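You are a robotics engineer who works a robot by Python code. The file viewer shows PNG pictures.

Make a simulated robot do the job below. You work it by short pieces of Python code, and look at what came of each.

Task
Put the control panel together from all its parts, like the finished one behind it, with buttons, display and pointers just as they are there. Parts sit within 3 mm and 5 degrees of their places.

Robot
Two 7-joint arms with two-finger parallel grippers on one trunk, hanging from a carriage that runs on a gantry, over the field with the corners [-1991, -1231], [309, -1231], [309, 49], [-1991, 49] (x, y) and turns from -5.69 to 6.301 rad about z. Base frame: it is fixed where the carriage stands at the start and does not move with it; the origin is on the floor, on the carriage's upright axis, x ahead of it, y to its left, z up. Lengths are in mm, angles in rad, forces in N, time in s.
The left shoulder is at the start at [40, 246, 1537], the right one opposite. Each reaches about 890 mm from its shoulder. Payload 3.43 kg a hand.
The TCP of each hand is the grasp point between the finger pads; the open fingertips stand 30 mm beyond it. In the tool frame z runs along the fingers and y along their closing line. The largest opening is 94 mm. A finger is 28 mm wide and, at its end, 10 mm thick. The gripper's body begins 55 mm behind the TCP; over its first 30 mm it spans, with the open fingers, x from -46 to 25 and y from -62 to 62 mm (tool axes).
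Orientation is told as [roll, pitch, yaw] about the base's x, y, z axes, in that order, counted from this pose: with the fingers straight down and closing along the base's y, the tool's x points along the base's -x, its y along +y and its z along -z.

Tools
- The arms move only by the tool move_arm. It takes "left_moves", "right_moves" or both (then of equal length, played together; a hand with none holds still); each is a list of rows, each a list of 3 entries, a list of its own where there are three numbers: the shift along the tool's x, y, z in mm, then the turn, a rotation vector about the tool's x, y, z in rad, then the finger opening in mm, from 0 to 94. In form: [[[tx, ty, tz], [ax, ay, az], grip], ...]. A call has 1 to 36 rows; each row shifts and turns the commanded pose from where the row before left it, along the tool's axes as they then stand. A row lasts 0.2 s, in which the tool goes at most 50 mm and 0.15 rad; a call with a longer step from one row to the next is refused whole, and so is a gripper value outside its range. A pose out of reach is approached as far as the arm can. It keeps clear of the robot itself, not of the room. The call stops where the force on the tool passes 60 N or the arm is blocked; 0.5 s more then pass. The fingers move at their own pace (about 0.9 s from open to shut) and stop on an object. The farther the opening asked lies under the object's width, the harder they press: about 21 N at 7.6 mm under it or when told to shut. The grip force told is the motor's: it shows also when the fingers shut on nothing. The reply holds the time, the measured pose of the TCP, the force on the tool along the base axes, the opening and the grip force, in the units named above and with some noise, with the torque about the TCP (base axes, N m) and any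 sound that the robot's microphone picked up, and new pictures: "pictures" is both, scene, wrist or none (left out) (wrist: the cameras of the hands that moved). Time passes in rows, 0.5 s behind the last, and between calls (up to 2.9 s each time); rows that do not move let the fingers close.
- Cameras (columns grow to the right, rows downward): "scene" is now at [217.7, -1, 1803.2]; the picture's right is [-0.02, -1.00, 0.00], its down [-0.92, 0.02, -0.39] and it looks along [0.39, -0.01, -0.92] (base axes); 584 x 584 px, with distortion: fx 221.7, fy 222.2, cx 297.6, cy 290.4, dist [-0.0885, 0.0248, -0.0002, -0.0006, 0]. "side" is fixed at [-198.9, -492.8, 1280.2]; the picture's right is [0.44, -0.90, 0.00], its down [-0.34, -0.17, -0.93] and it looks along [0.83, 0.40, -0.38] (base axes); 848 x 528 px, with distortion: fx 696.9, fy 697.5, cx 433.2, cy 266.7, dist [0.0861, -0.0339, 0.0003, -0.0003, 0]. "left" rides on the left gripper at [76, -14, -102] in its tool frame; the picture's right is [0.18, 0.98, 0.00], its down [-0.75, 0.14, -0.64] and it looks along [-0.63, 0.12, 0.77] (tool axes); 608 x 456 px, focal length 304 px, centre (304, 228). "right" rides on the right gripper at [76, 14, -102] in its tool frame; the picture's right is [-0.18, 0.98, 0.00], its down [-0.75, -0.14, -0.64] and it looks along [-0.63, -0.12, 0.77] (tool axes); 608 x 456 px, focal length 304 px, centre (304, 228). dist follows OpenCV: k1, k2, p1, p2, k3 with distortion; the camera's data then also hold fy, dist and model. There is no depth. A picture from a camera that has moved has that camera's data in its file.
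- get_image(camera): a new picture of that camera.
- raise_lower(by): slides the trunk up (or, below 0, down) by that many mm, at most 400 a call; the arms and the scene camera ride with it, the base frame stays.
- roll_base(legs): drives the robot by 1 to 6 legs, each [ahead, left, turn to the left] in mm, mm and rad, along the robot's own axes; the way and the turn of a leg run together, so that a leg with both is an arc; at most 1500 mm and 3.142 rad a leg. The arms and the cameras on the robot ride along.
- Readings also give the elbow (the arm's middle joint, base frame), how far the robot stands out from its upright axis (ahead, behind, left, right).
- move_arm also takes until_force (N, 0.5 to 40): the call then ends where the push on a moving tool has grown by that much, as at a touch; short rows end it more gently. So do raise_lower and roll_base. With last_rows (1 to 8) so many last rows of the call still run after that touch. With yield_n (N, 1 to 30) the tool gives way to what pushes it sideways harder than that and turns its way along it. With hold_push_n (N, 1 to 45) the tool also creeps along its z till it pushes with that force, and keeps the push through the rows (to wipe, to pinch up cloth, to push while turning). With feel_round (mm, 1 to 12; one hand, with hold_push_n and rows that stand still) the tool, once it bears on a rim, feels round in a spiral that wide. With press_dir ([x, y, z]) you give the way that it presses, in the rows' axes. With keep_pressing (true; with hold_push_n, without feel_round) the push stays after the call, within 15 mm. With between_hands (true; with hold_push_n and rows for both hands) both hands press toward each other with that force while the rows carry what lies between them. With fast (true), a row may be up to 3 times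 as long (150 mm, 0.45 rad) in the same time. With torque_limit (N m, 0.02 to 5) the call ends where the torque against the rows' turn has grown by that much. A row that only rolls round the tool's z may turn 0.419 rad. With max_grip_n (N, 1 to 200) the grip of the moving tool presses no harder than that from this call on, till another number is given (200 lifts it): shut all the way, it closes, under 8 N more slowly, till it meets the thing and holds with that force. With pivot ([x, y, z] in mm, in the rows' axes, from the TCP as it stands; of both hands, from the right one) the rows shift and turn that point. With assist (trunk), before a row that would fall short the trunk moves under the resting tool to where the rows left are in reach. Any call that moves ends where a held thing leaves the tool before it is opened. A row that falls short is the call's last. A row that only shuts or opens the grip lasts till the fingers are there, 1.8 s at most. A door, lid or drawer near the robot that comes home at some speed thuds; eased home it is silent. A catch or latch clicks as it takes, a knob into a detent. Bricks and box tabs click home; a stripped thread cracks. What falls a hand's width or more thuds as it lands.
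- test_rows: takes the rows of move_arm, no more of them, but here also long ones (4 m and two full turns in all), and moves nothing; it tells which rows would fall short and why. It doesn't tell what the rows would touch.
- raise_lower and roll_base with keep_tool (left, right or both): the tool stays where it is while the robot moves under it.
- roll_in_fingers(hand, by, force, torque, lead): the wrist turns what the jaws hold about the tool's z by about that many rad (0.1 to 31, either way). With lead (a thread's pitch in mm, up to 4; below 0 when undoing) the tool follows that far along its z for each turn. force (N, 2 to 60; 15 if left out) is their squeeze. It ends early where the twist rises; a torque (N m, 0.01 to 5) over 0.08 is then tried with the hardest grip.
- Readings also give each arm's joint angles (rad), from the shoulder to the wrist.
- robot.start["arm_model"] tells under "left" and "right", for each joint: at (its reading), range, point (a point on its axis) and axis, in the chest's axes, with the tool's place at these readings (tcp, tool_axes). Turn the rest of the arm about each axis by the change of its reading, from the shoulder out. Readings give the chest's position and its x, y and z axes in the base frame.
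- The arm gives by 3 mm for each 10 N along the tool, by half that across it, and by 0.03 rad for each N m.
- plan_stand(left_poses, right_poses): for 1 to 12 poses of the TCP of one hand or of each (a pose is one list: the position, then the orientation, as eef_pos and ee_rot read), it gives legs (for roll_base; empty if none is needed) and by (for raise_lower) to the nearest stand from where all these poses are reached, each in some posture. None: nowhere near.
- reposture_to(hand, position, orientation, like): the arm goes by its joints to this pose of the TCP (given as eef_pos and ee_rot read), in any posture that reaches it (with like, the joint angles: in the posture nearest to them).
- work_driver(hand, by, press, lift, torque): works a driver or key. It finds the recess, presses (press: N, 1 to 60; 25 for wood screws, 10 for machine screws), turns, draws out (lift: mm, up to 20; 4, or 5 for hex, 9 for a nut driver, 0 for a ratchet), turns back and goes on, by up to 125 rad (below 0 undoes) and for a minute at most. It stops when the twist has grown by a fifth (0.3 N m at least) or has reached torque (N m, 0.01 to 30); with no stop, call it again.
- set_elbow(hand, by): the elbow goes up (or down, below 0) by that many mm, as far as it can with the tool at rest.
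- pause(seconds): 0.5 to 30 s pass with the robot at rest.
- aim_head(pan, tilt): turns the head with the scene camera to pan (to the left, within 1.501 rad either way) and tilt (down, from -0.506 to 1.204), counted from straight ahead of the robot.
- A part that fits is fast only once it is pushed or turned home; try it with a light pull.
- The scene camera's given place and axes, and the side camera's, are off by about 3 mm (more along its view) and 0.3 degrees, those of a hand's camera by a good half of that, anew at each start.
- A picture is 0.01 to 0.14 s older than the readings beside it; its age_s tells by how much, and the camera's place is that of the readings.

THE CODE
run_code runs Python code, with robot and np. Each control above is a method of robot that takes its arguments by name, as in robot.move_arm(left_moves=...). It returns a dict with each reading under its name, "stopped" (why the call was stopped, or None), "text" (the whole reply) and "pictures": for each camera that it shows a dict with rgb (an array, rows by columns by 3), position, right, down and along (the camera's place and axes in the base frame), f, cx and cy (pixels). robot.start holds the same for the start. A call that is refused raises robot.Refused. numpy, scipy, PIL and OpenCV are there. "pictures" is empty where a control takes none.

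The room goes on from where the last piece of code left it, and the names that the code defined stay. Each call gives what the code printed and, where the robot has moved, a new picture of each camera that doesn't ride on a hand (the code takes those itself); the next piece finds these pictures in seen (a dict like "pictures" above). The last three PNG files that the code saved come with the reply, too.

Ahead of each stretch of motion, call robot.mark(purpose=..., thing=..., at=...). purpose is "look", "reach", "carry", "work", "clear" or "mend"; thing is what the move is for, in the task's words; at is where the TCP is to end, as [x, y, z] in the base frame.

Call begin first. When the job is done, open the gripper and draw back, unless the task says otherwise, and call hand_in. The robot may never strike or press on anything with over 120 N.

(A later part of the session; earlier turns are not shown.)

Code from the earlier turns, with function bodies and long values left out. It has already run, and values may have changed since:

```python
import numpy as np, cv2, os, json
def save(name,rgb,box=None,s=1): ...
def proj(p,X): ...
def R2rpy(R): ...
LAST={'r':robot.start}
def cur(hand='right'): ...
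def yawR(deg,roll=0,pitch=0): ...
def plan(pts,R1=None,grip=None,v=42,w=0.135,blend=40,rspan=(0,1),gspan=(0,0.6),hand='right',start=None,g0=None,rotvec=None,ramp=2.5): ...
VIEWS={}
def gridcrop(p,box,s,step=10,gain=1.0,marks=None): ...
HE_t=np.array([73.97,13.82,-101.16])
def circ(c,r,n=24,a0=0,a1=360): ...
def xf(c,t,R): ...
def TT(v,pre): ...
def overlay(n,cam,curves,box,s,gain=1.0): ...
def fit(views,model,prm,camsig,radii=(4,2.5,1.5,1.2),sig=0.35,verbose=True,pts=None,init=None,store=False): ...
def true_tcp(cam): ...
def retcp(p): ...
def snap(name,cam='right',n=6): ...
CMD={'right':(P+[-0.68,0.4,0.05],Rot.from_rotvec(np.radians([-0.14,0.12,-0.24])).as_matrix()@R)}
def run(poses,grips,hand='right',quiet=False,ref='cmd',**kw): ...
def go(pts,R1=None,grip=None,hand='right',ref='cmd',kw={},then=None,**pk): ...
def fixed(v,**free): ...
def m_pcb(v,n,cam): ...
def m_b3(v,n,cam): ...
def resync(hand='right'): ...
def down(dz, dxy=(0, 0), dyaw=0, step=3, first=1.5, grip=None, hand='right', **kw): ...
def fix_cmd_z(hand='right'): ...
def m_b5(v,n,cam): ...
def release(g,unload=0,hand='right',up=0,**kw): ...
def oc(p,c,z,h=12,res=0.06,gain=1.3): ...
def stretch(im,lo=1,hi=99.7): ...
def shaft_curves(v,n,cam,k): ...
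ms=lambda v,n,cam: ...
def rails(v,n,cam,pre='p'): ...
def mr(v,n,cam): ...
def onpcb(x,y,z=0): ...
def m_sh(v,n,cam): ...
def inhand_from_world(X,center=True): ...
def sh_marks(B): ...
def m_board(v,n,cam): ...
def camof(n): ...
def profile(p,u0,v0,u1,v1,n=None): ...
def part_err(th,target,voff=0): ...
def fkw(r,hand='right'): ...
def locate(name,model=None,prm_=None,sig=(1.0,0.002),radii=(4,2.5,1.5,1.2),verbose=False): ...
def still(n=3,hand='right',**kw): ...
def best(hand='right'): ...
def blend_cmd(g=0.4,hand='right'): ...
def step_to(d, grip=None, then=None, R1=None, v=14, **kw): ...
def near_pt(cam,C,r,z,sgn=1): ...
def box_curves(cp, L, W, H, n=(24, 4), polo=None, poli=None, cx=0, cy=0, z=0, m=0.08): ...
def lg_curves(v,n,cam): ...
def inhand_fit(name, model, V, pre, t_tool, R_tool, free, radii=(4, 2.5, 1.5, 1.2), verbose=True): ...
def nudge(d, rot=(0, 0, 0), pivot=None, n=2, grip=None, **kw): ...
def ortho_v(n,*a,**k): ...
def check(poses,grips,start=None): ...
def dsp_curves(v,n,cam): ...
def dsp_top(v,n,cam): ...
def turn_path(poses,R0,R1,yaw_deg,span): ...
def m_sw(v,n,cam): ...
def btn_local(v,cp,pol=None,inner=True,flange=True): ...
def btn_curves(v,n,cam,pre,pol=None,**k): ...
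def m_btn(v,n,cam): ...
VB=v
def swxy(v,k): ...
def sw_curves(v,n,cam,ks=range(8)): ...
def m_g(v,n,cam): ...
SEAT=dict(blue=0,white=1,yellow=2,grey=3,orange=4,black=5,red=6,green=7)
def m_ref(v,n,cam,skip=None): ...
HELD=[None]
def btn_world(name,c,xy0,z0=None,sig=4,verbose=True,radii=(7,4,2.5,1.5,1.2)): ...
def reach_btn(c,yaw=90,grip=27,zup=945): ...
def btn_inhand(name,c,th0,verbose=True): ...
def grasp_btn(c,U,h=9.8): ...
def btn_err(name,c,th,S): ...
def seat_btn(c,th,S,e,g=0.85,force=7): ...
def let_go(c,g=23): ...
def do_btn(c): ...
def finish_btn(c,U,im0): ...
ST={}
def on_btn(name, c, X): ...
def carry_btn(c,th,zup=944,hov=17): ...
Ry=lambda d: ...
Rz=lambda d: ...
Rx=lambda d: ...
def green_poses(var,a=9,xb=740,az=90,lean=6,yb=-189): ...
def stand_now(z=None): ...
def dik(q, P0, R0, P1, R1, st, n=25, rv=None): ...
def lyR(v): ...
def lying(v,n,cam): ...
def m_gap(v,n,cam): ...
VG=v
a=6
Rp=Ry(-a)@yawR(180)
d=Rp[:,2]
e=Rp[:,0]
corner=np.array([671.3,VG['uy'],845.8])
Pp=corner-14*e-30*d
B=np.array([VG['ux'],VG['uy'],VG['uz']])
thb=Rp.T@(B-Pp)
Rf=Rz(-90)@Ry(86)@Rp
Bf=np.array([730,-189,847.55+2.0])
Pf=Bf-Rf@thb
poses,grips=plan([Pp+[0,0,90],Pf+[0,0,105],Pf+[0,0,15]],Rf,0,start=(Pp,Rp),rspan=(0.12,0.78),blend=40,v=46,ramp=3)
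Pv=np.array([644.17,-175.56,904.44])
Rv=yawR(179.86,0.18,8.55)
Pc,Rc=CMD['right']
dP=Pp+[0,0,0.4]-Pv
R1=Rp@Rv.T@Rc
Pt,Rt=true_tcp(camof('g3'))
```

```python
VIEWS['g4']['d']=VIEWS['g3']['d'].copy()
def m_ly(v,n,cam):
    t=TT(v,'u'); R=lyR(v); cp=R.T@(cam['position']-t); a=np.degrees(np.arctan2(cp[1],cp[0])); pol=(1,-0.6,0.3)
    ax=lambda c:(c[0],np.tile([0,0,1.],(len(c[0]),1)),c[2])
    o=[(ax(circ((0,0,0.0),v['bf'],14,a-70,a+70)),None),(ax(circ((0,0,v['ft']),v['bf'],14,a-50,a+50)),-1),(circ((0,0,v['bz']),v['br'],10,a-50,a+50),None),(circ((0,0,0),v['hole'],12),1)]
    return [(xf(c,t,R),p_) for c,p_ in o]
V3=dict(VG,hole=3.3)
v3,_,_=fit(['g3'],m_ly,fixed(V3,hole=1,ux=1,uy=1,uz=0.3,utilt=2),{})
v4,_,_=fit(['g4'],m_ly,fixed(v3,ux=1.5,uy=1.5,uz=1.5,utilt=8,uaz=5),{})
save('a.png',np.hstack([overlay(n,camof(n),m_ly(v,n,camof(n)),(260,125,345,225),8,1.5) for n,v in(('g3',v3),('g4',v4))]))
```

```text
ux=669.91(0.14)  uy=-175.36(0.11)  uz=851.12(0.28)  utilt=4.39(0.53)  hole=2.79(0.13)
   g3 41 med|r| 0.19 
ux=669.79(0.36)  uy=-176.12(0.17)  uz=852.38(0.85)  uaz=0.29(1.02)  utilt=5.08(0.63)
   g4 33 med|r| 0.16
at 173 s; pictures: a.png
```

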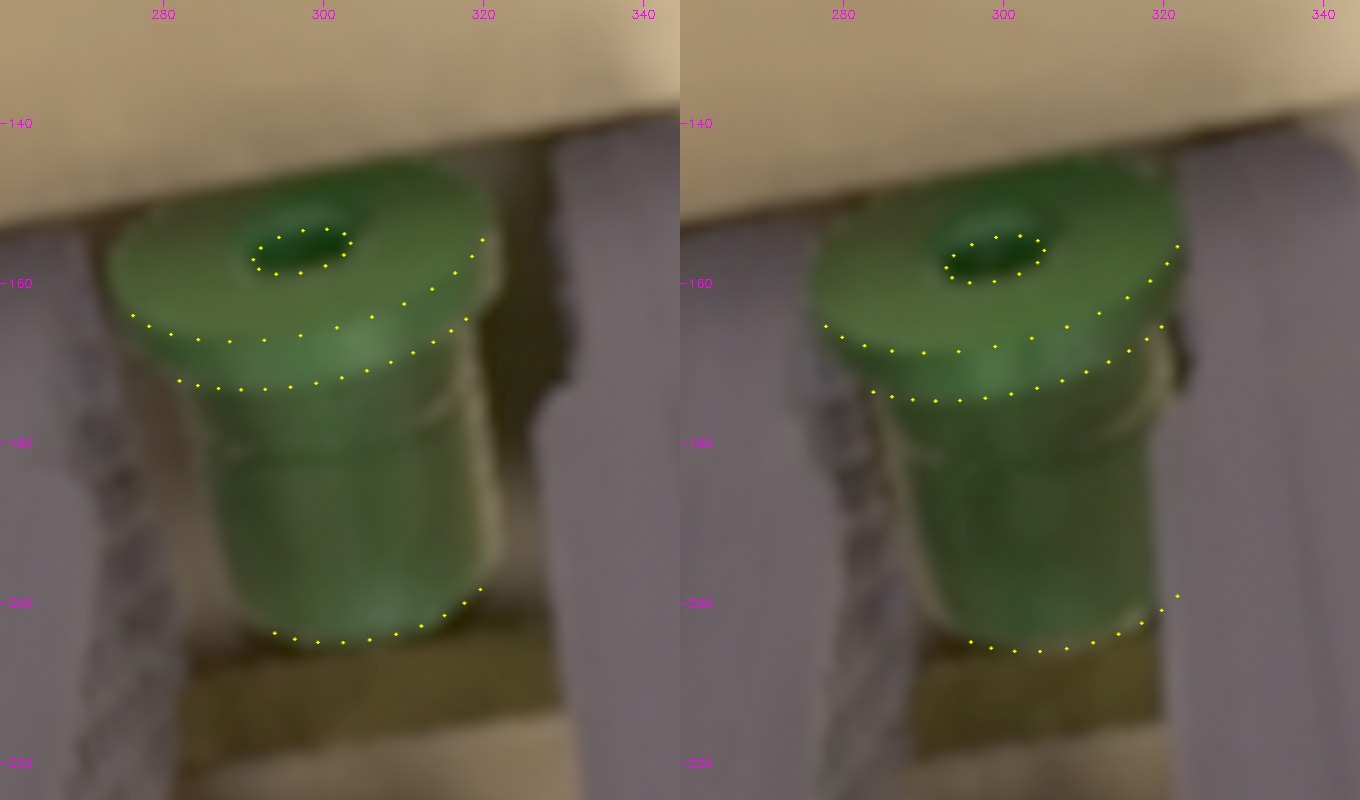

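```python
Pt,Rt=true_tcp(camof('g4')); thb=Rt.T@(np.array([v4['ux'],v4['uy'],v4['uz']])-Pt); print(thb)
Rf=Rz(-90)@Ry(86.5)@Rp; Bf=np.array([730,-186,847.55+2.0]); Pf=Bf-Rf@thb; print(Pf)
Pc,Rc=CMD['right']
poses,grips=plan([Pc+[0,0,85],Pf+[0,0,95],Pf+[0,0,13]],Rf,0,start=CMD['right'],rspan=(0.12,0.8),blend=40,v=46,ramp=3.5)
if check(poses,grips):
    robot.mark(purpose='carry',thing='green button',at=Pf.round(1).tolist())
    r=run(poses,grips)
    snap('g5'); snap('g5s','side'); print(r['right_elbow'])
    q=proj(camof('g5s'),Bf)
    save('a.png',VIEWS['g5']['rgb'],s=2); save('b.png',gridcrop(VIEWS['g5s'],(q[0]-50,q[1]-50,q[0]+90,q[1]+40),8,gain=1.4))
```

```text
[12.7   0.02 23.47]
[ 730.02 -207.05  865.95]
26 every row is in reach
t 178.7 P [ 728.7 -207.1  879.1] rpy [  0.69 -80.33  89.38] F [0.4, 0.5, -0.5] M [0.02, 0.01, 0.02] open 20.1 grip 20.8 stop None
   rows 26 to target [-1.32 -0.05  0.15] [-0.17  0.12  0.06] to cmd [-1.32 -0.05  0.15] [-0.17  0.12  0.06] q [-0.658, 0.628, -0.721, 0.979, 1.222, 0.88, 1.19] chest z 1467.5
[686.5, -428.8, 1224.6]
at 179 s; pictures: scene, side, a.png, b.png
```

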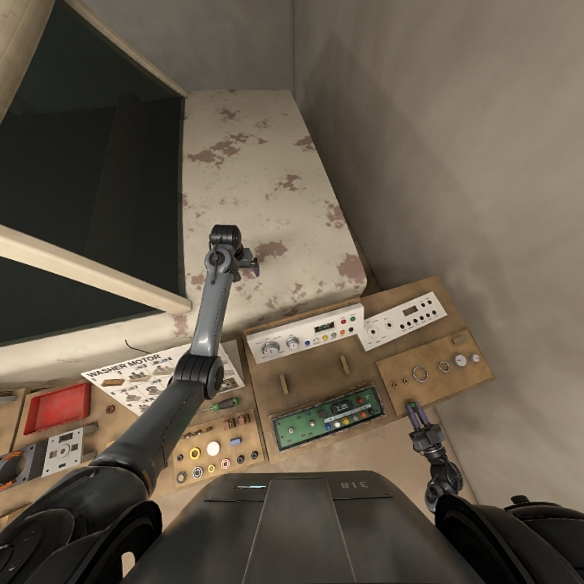

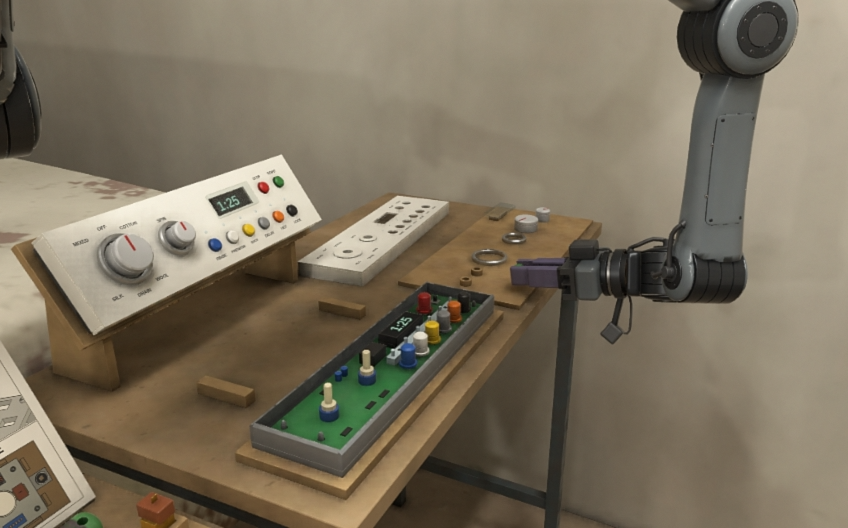

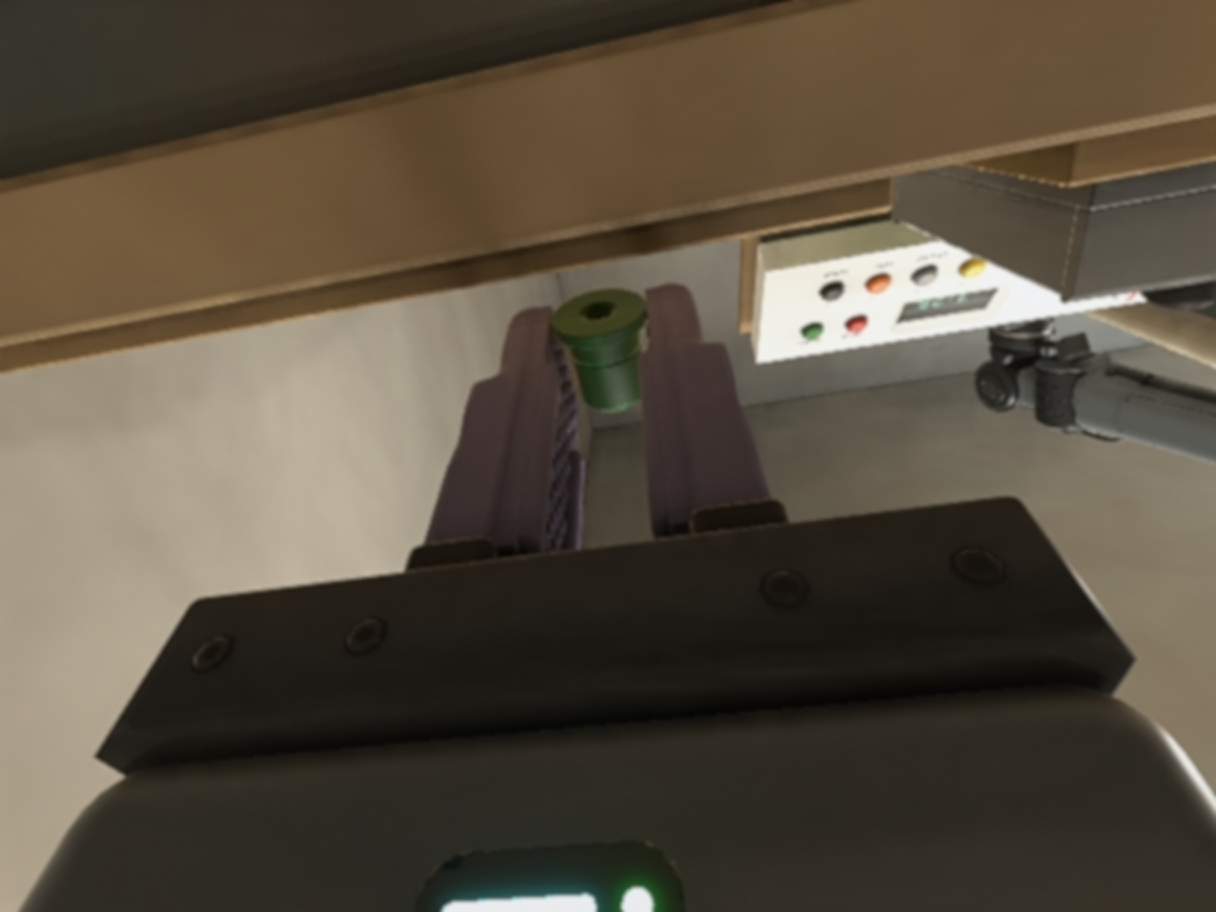

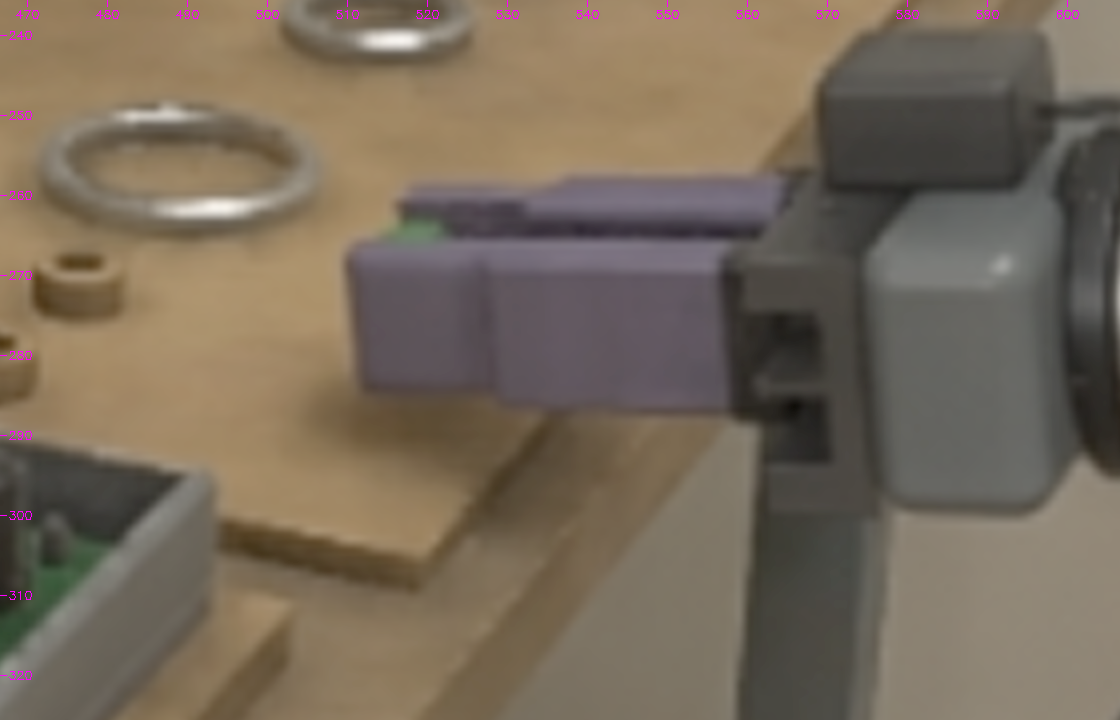

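```python
r=down(15.5,step=2.5,first=2,until_force=3)
if r['stopped']: fix_cmd_z()
snap('g6'); snap('g6s','side'); print(best()[0])
q=proj(camof('g6s'),Bf)
save('a.png',gridcrop(VIEWS['g6'],(230,100,380,250),6,gain=1.5)); save('b.png',gridcrop(VIEWS['g6s'],(q[0]-50,q[1]-50,q[0]+90,q[1]+40),8,gain=1.4))
```

```text
t 180.6 P [ 731.  -206.1  867. ] rpy [  0.69 -80.33  89.38] F [-0.2, -0.3, 0.3] M [0.02, -0.01, -0.02] open 20.1 grip 21.0 stop stopped in row 7 (right hand): the force on the tool changed by as much as was asked; the commanded pose now lies on the row's line, as far along as the tool got
   >> stopped in row 7 (right hand): the force on the tool changed by as much as was asked; the commanded pose now lies on the row's line, as far along as the tool got
   rows 7 to target [0.98 0.95 3.55] [-0.17  0.12  0.06] to cmd [0.98 0.95 3.55] [-0.17  0.12  0.06] q [-0.625, 0.574, -0.686, 0.897, 1.204, 0.935, 1.206] chest z 1467.5
[ 730.61 -204.93  867.47]
at 181 s; pictures: scene, side, a.png, b.png
```

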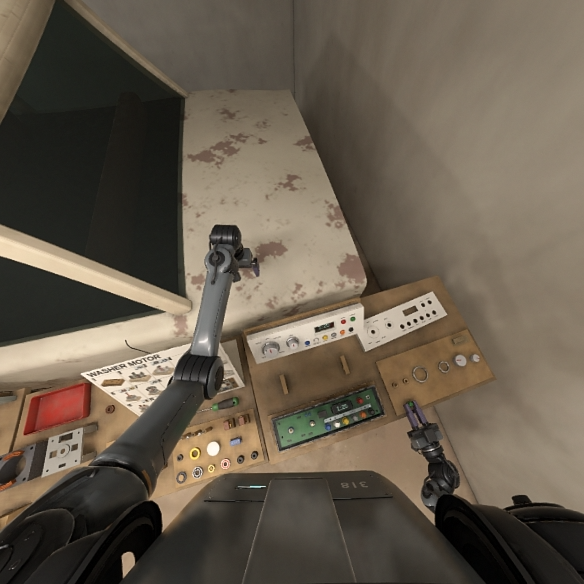

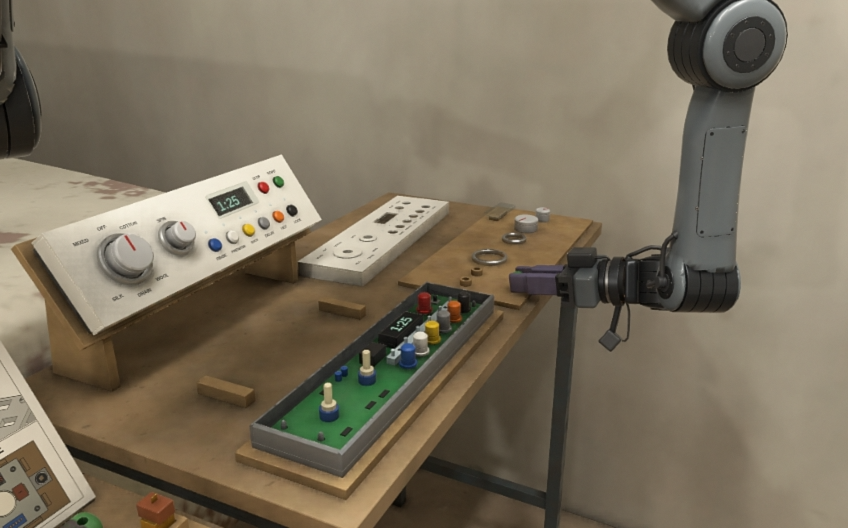

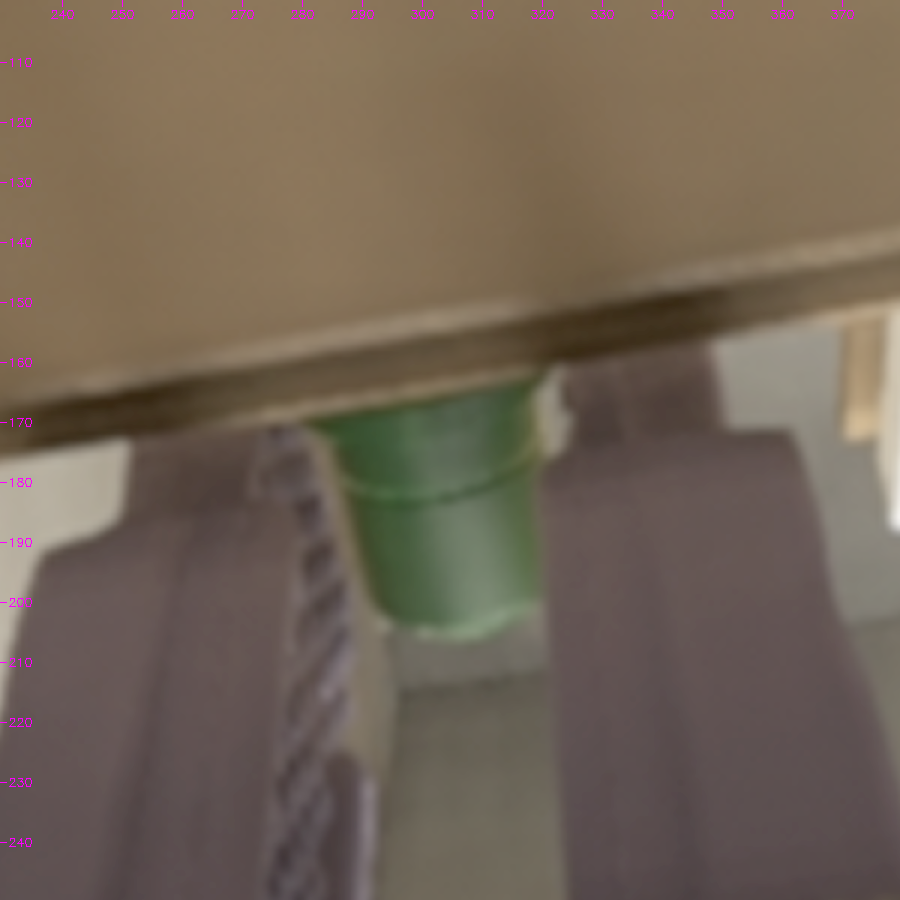

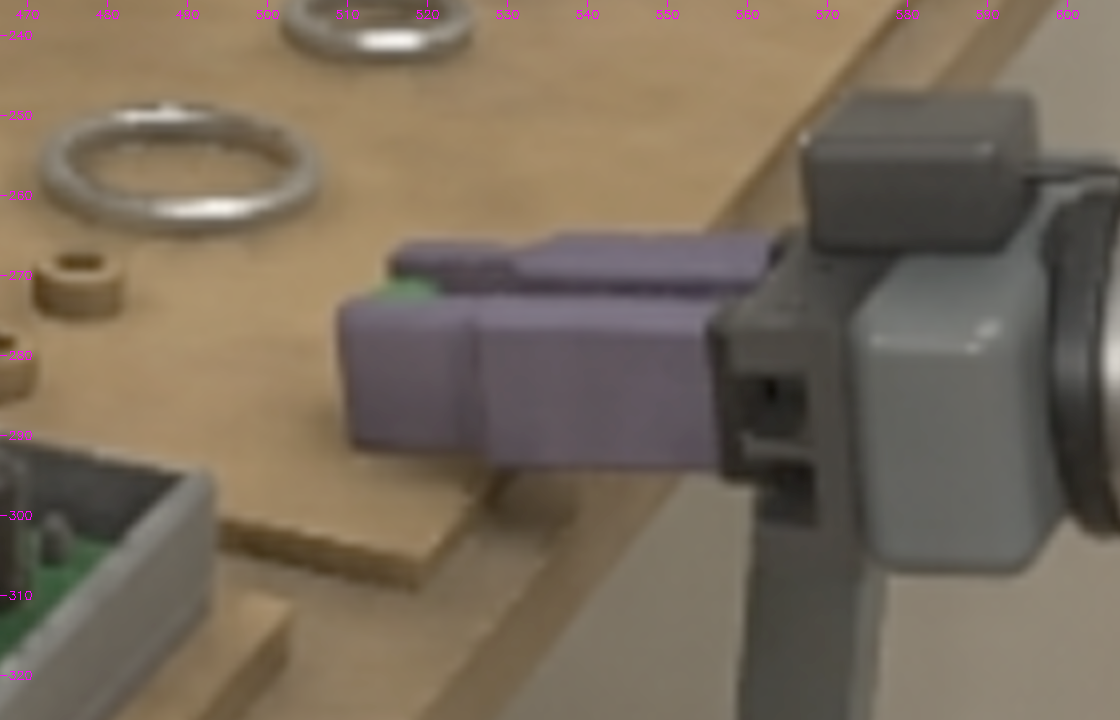

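```python
Pc,Rc=CMD['right']; Pb,Rb=best(); Bw=Pb+Rb@thb; print(Bw)
robot.mark(purpose='clear',thing='green button',at=Pb.round(1).tolist())
r=run([(Pc-[0,0,0.5],Rc),(Pc-[0,0,0.5],Rc)],[0,29]); HELD[0]=None
snap('g7'); save('a.png',gridcrop(VIEWS['g7'],(230,100,380,250),6,gain=1.5))
```

```text
[ 730.54 -183.93  851.  ]
t 181.5 P [ 731.  -206.2  866.9] rpy [  0.69 -80.33  89.38] F [-0.7, 0.2, 0.0] M [-0.01, 0.0, 0.02] open 29.3 grip 0.0 stop None
   rows 2 to target [0.98 0.85 0.4 ] [-0.17  0.12  0.06] to cmd [0.98 0.85 0.4 ] [-0.17  0.12  0.06] q [-0.625, 0.574, -0.686, 0.895, 1.204, 0.935, 1.206] chest z 1467.5
at 182 s; pictures: scene, side, a.png
```

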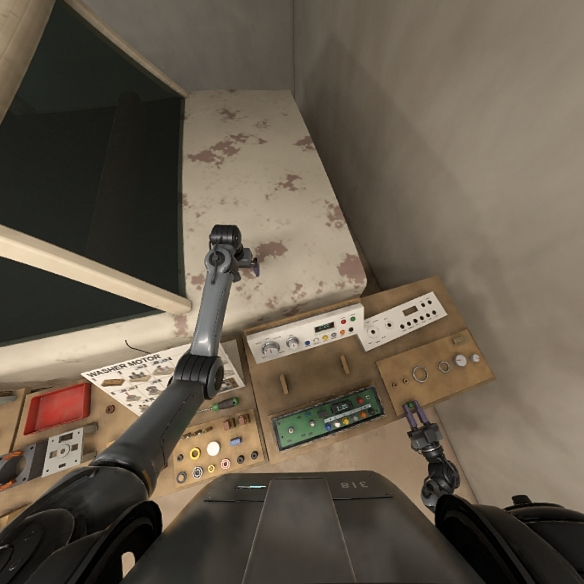

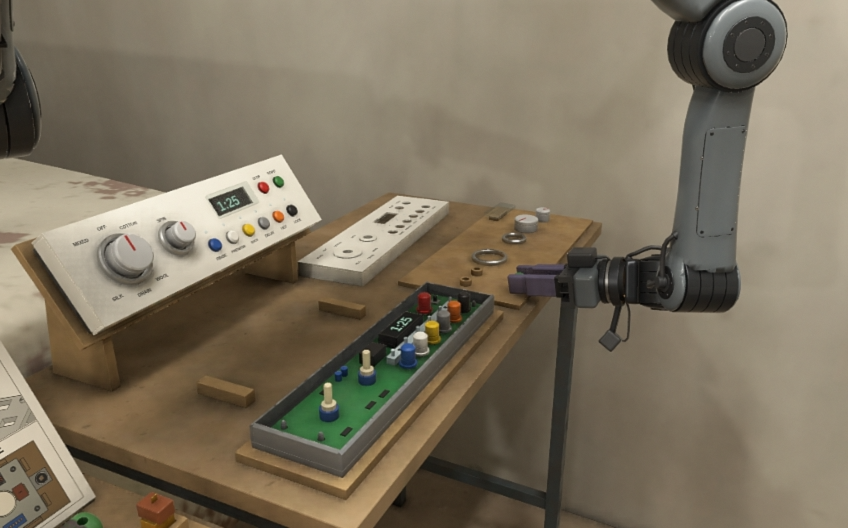

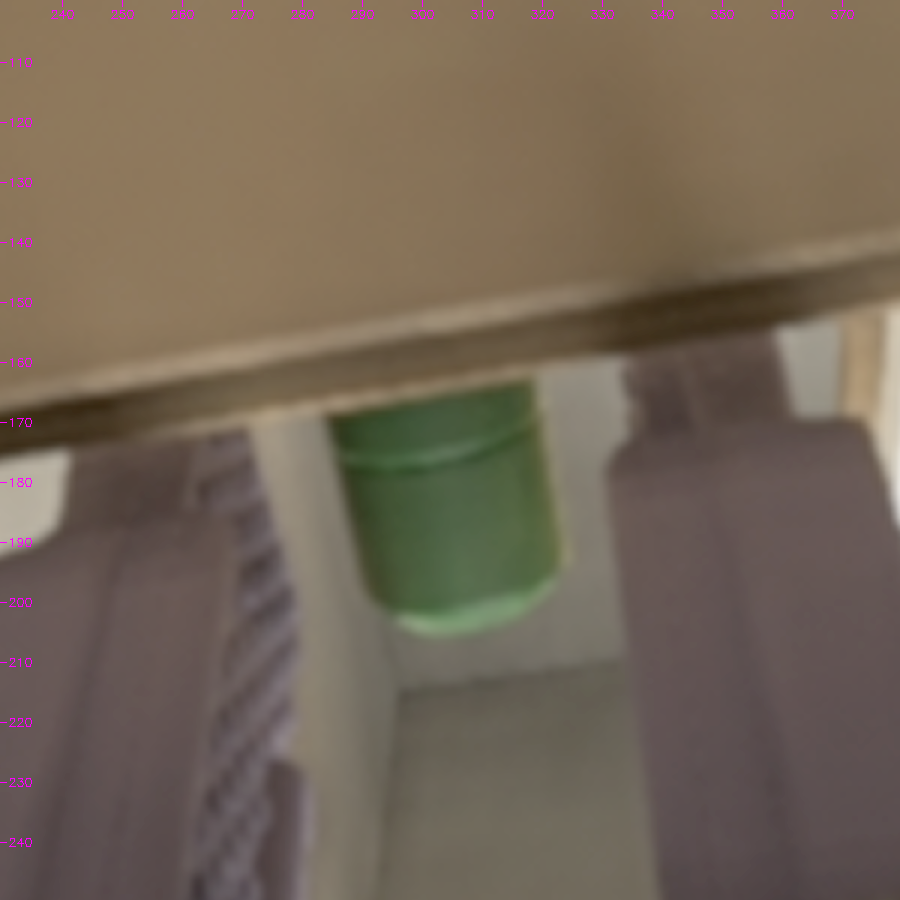

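```python
VB['greenx'],VB['greeny']=730.3,-185.0; c='green'; X=np.array([730.3,-185.0]); Pc,Rc=CMD['right']
poses,grips=plan([Pc+[0,3,24],(X[0],X[1],908)],yawR(90),29,start=CMD['right'],rspan=(0.05,1),blend=15,ramp=3.5)
print([round((P+30*R[:,2]+14*R[:,0])[2],1) for P,R in poses])
if check(poses,grips):
    robot.mark(purpose='reach',thing='green button',at=[730.3,-185,887])
    r=run(poses,grips)
    snap(c+'1'); U,im0=btn_world(c+'1',c,X); P,R=cur(); print('button - tcp',U-P)
    save('a.png',VIEWS[c+'1']['rgb'],s=2); save('b.png',im0)
```

```text
[np.float64(848.6), np.float64(850.2), np.float64(850.9), np.float64(852.0), np.float64(853.4), np.float64(855.2), np.float64(857.3), np.float64(859.7), np.float64(862.3), np.float64(865.2), np.float64(868.4), np.float64(871.9), np.float64(875.0), np.float64(877.1), np.float64(878.0)]
15 every row is in reach
t 185.0 P [ 731.  -184.9  907.6] rpy [-0.06 -0.06 89.95] F [0.1, -1.0, 0.1] M [0.01, 0.0, -0.01] open 29.3 grip 0.0 stop None
   rows 15 to target [ 0.7  0.1 -0.4] [ 0.06 -0.06 -0.05] to cmd [ 0.7  0.1 -0.4] [ 0.06 -0.06 -0.05] q [-0.438, 1.421, -0.745, 2.056, -0.457, -0.581, 1.445] chest z 1467.5
ux=730.11(0.10)  uy=-186.41(0.26)  uz=847.33(0.53)
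   green1 37 med|r| 0.18 
button - tcp [ -0.89  -1.51 -60.27]
at 185 s; pictures: scene, side, a.png, b.png
```

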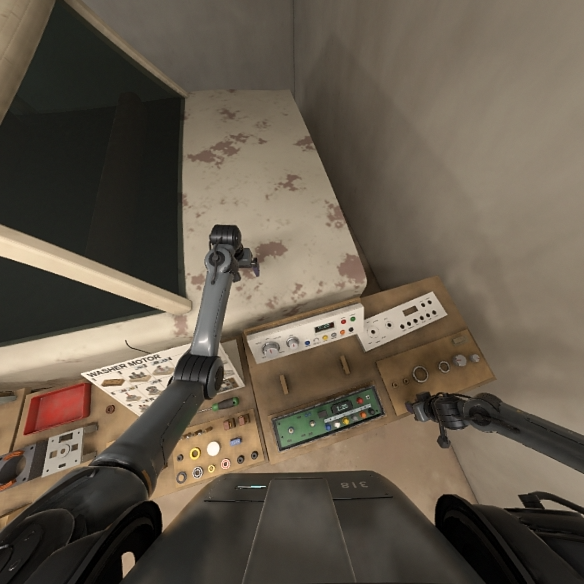

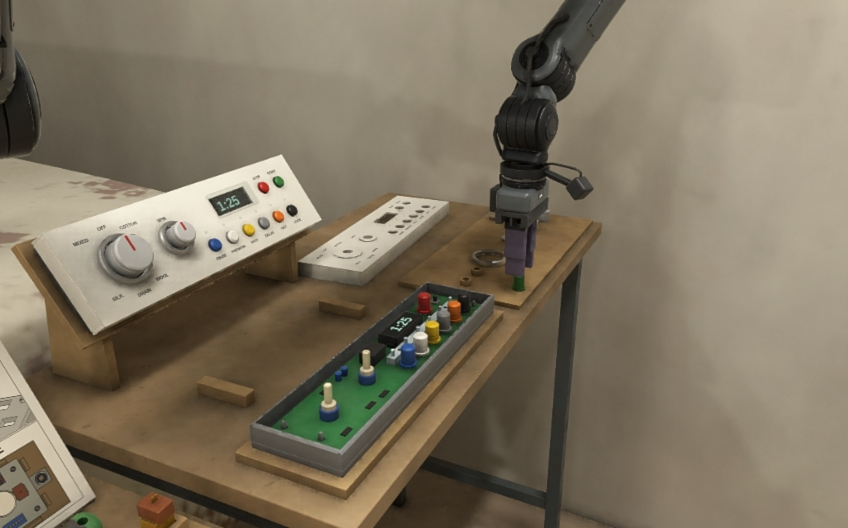

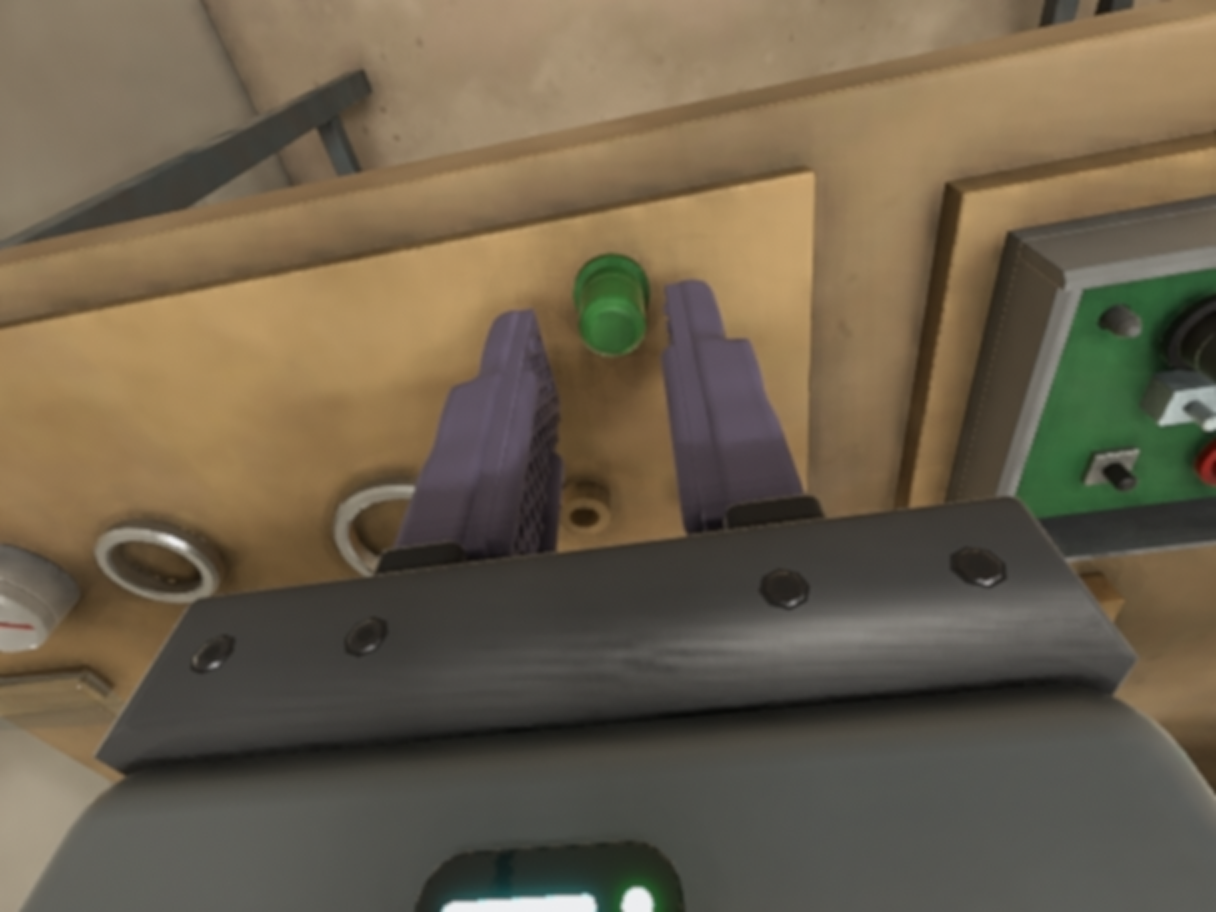

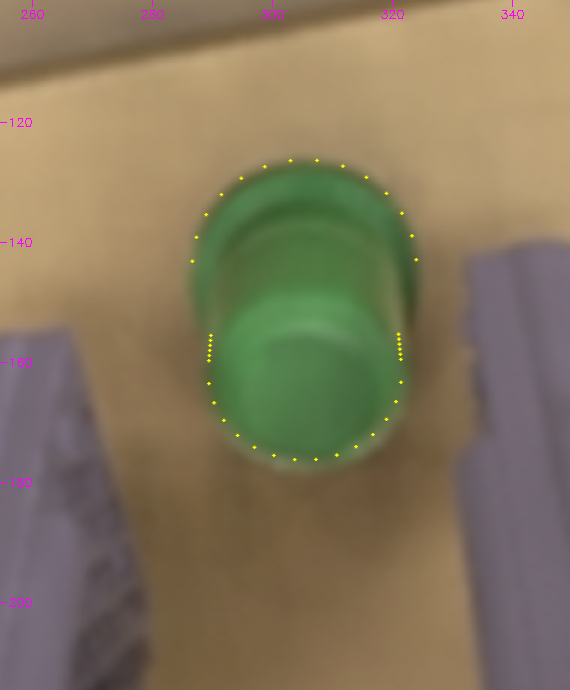

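```python
print(SEAT['green']); ok=finish_btn('green',U,im0); print(ok,ST['e'])
```

```text
7
t 186.4 P [ 729.7 -186.4  887.3] rpy [ 0.06 -0.06 89.95] F [0.7, 0.3, 0.9] M [-0.03, 0.0, 0.01] open 15.5 grip 21.0 stop None
   rows 3 to target [-0.15 -0.6   0.09] [ 0.03  0.08 -0.03] to cmd [-0.15 -0.6   0.09] [ 0.03  0.08 -0.03] q [-0.429, 1.356, -0.754, 1.991, -0.447, -0.581, 1.391] chest z 1467.5
ux=0.74(0.24)  uz=-40.19(0.40)
   green2h_t 22 med|r| 0.11 
in hand [-0.74  0.   40.19]
t 188.6 P [ 590.1 -113.8  926.2] rpy [-0.06 -0.06 89.95] F [-0.6, 0.2, 0.0] M [0.0, -0.02, 0.02] open 15.4 grip 20.8 stop None
   rows 9 to target [-0.24 -1.36  0.61] [ 0.06 -0.06 -0.05] to cmd [-0.24 -1.36  0.61] [ 0.06 -0.06 -0.05] q [-0.18, 0.976, -0.756, 2.164, -1.061, -1.002, 1.805] chest z 1467.5
ux=0.76(0.26)  uz=-40.19(0.44)
   green3h_t 22 med|r| 0.25 
in hand [-0.74  0.   40.19] [-0.76  0.   40.19]

   green3 129 med|r| 0.11 [ 0.07 -0.1  -0.01  0.09  0.36  0.3 ]
cap - switch [ 0.3  -1.39 18.1 ] [-0.04 -0.06 89.97]
t 190.8 P [ 588.7 -112.8  910.4] rpy [ 0.06 -0.06 89.95] F [0.6, 0.3, 1.1] M [0.0, 0.01, -0.03] open 15.4 grip 20.9 stop stopped in row 8 (right hand): the force on the tool changed by as much as was asked; the commanded pose now lies on the row's line, as far along as the tool got
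   >> stopped in row 8 (right hand): the force on the tool changed by as much as was asked; the commanded pose now lies on the row's line, as far along as the tool got
   rows 8 to target [-1.38 -1.55  3.71] [ 0.06  0.06 -0.05] to cmd [-1.38 -1.55  3.71] [ 0.06  0.06 -0.05] q [-0.188, 0.965, -0.775, 2.115, -0.967, -0.998, 1.714] chest z 1467.5

   green4 116 med|r| 0.13 [ 1.37  0.47 -0.39  0.64 -0.57  1.36]
cap - switch [0.17 0.27 1.97] [ 0.02 -0.09 90.03]
True [0.17 0.27 1.97]
at 191 s; pictures: scene, side, o1.png, o2.png
```

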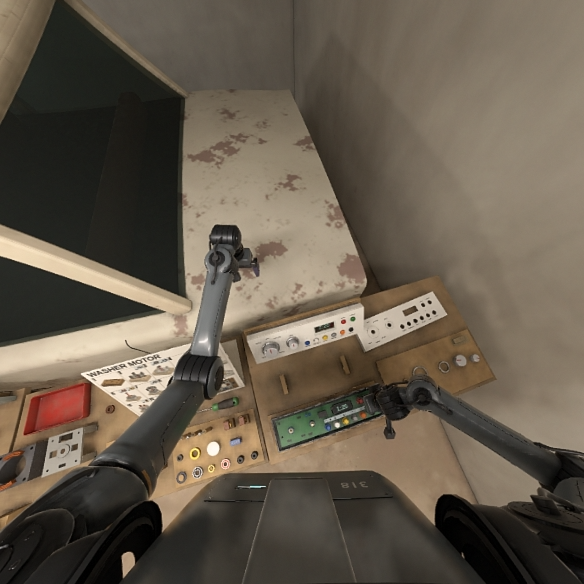

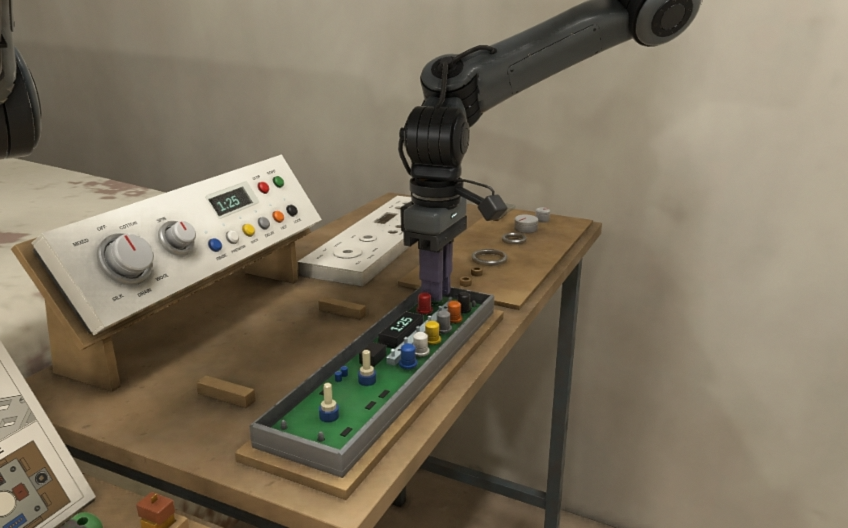

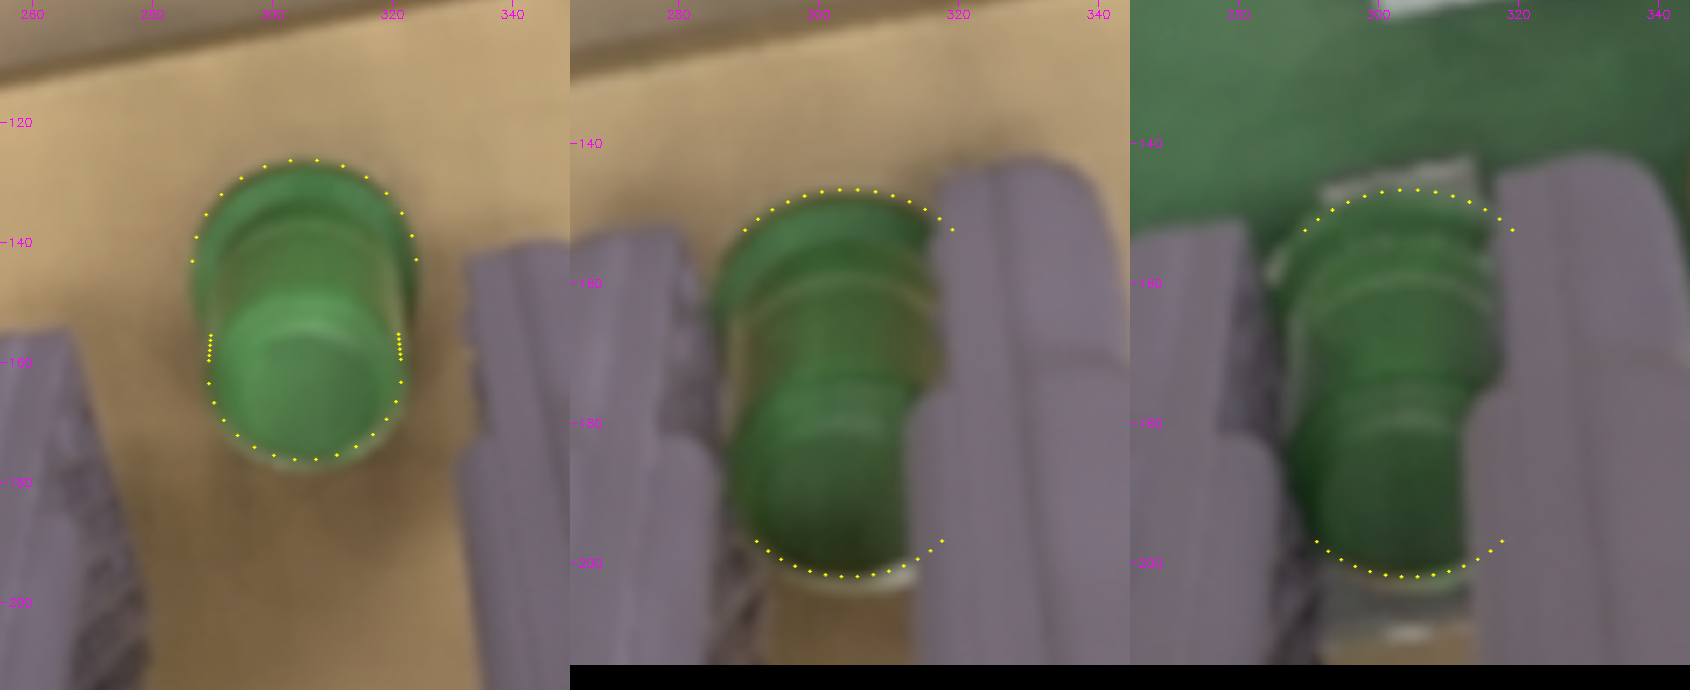

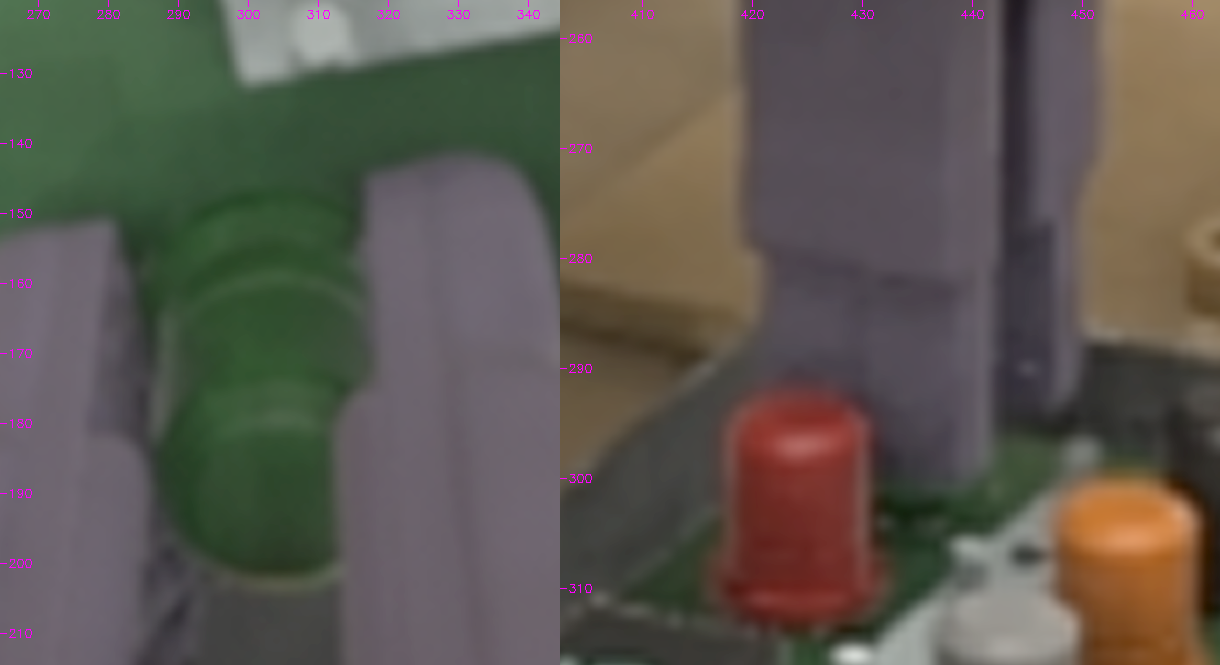

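```python
let_go('green',22)
snap('h0s','side',n=12); snap('h0c','scene',n=12); snap('h0l','left',n=8)
# which stored views show the fascia?
F0=np.array([[707,104,866],[783,111,866],[895,140,866],[1000,120,866]],float)
for n,p in VIEWS.items():
    if n.endswith('_t') or n.endswith('h'): continue
    try:
        cam=camof(n); uv=proj(cam,F0); z=(F0-cam['position'])@cam['along']; H,W=p['rgb'].shape[:2]
        ok=(uv[:,0]>0)&(uv[:,0]<W)&(uv[:,1]>0)&(uv[:,1]<H)&(z>0)
        if W==608: ok&=(uv[:,1]<260)|(uv[:,0]<50)|(uv[:,0]>560)
        if ok.any() and W!=848: print(n,W,ok.astype(int),z.round(0))
    except Exception as e: print(n,e)
save('a.png',gridcrop(VIEWS['h0s'],(290,185,460,295),8,gain=0.8))
save('b.png',VIEWS['e1']['rgb'],s=2)
```

```text
scene0 584 [1 1 1 1] [1053. 1082. 1125. 1165.]
left0 608 [1 1 0 0] [370. 419. 493. 557.]
right0 608 [0 0 0 1] [301. 348. 415. 484.]
a1 608 [0 0 0 1] [480. 493. 525. 525.]
a2 608 [0 0 0 1] [479. 492. 524. 524.]
scene2 584 [1 1 1 1] [1051. 1079. 1123. 1158.]
a3 608 [0 0 1 0] [409. 423. 454. 454.]
a4 608 [0 0 1 0] [410. 423. 456. 456.]
scene4 584 [1 1 1 1] [938. 949. 972. 977.]
b3 608 [0 1 0 0] [334. 347. 378. 378.]
b4 608 [0 1 0 0] [324. 337. 369. 368.]
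b5 608 [0 1 0 0] [325. 338. 370. 369.]
c1 608 [0 1 0 0] [307. 320. 351. 350.]
c4 608 [1 0 0 0] [376. 390. 422. 423.]
c5 608 [1 0 0 0] [374. 388. 420. 421.]
c6 608 [1 0 0 0] [373. 387. 419. 420.]
c7 608 [1 0 0 0] [367. 381. 413. 413.]
c8 608 [1 0 0 0] [366. 380. 412. 413.]
d2 608 [0 0 1 0] [260. 273. 305. 305.]
d3 608 [0 1 0 0] [368. 382. 414. 414.]
d4 608 [0 1 0 0] [357. 371. 403. 403.]
e1 608 [1 1 0 0] [138. 187. 261. 326.]
e2 608 [1 0 0 0] [124. 173. 246. 312.]
e3 608 [0 1 1 0] [267. 313. 380. 447.]
e4 608 [0 1 1 0] [263. 310. 378. 447.]
e5 608 [0 1 1 0] [256. 303. 371. 439.]
scene5 584 [1 1 1 1] [939. 950. 973. 977.]
e6 608 [0 1 1 0] [255. 302. 370. 438.]
f3 608 [0 0 1 0] [326. 339. 371. 371.]
f4 608 [0 0 1 0] [322. 336. 367. 367.]
f5 608 [0 0 1 0] [317. 331. 362. 362.]
white3 608 [0 0 1 0] [366. 380. 412. 412.]
white4 608 [0 0 1 0] [356. 370. 402. 402.]
orange3 608 [0 0 0 1] [351. 365. 396. 396.]
blue3 608 [0 0 1 0] [366. 380. 412. 412.]
red2 608 [1 0 0 0] [290. 304. 336. 336.]
black1 608 [0 1 0 0] [301. 315. 346. 345.]
black2 608 [0 1 0 0] [284. 297. 329. 328.]
black3 608 [0 0 0 1] [347. 360. 392. 391.]
black4 608 [0 0 0 1] [339. 352. 383. 382.]
yellow3 608 [0 0 1 0] [361. 374. 405. 405.]
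yellow4 608 [0 0 1 0] [350. 363. 395. 395.]
g2c 584 [1 1 1 1] [876. 887. 910. 914.]
g5 608 [1 1 1 1] [385. 400. 438. 434.]
g6 608 [1 1 1 1] [390. 405. 443. 438.]
g7 608 [1 1 1 1] [390. 405. 443. 439.]
green3 608 [0 0 0 1] [323. 337. 369. 368.]
h0c 584 [1 1 1 1] [874. 885. 908. 912.]
at 192 s; pictures: scene, side, a.png, b.png
```

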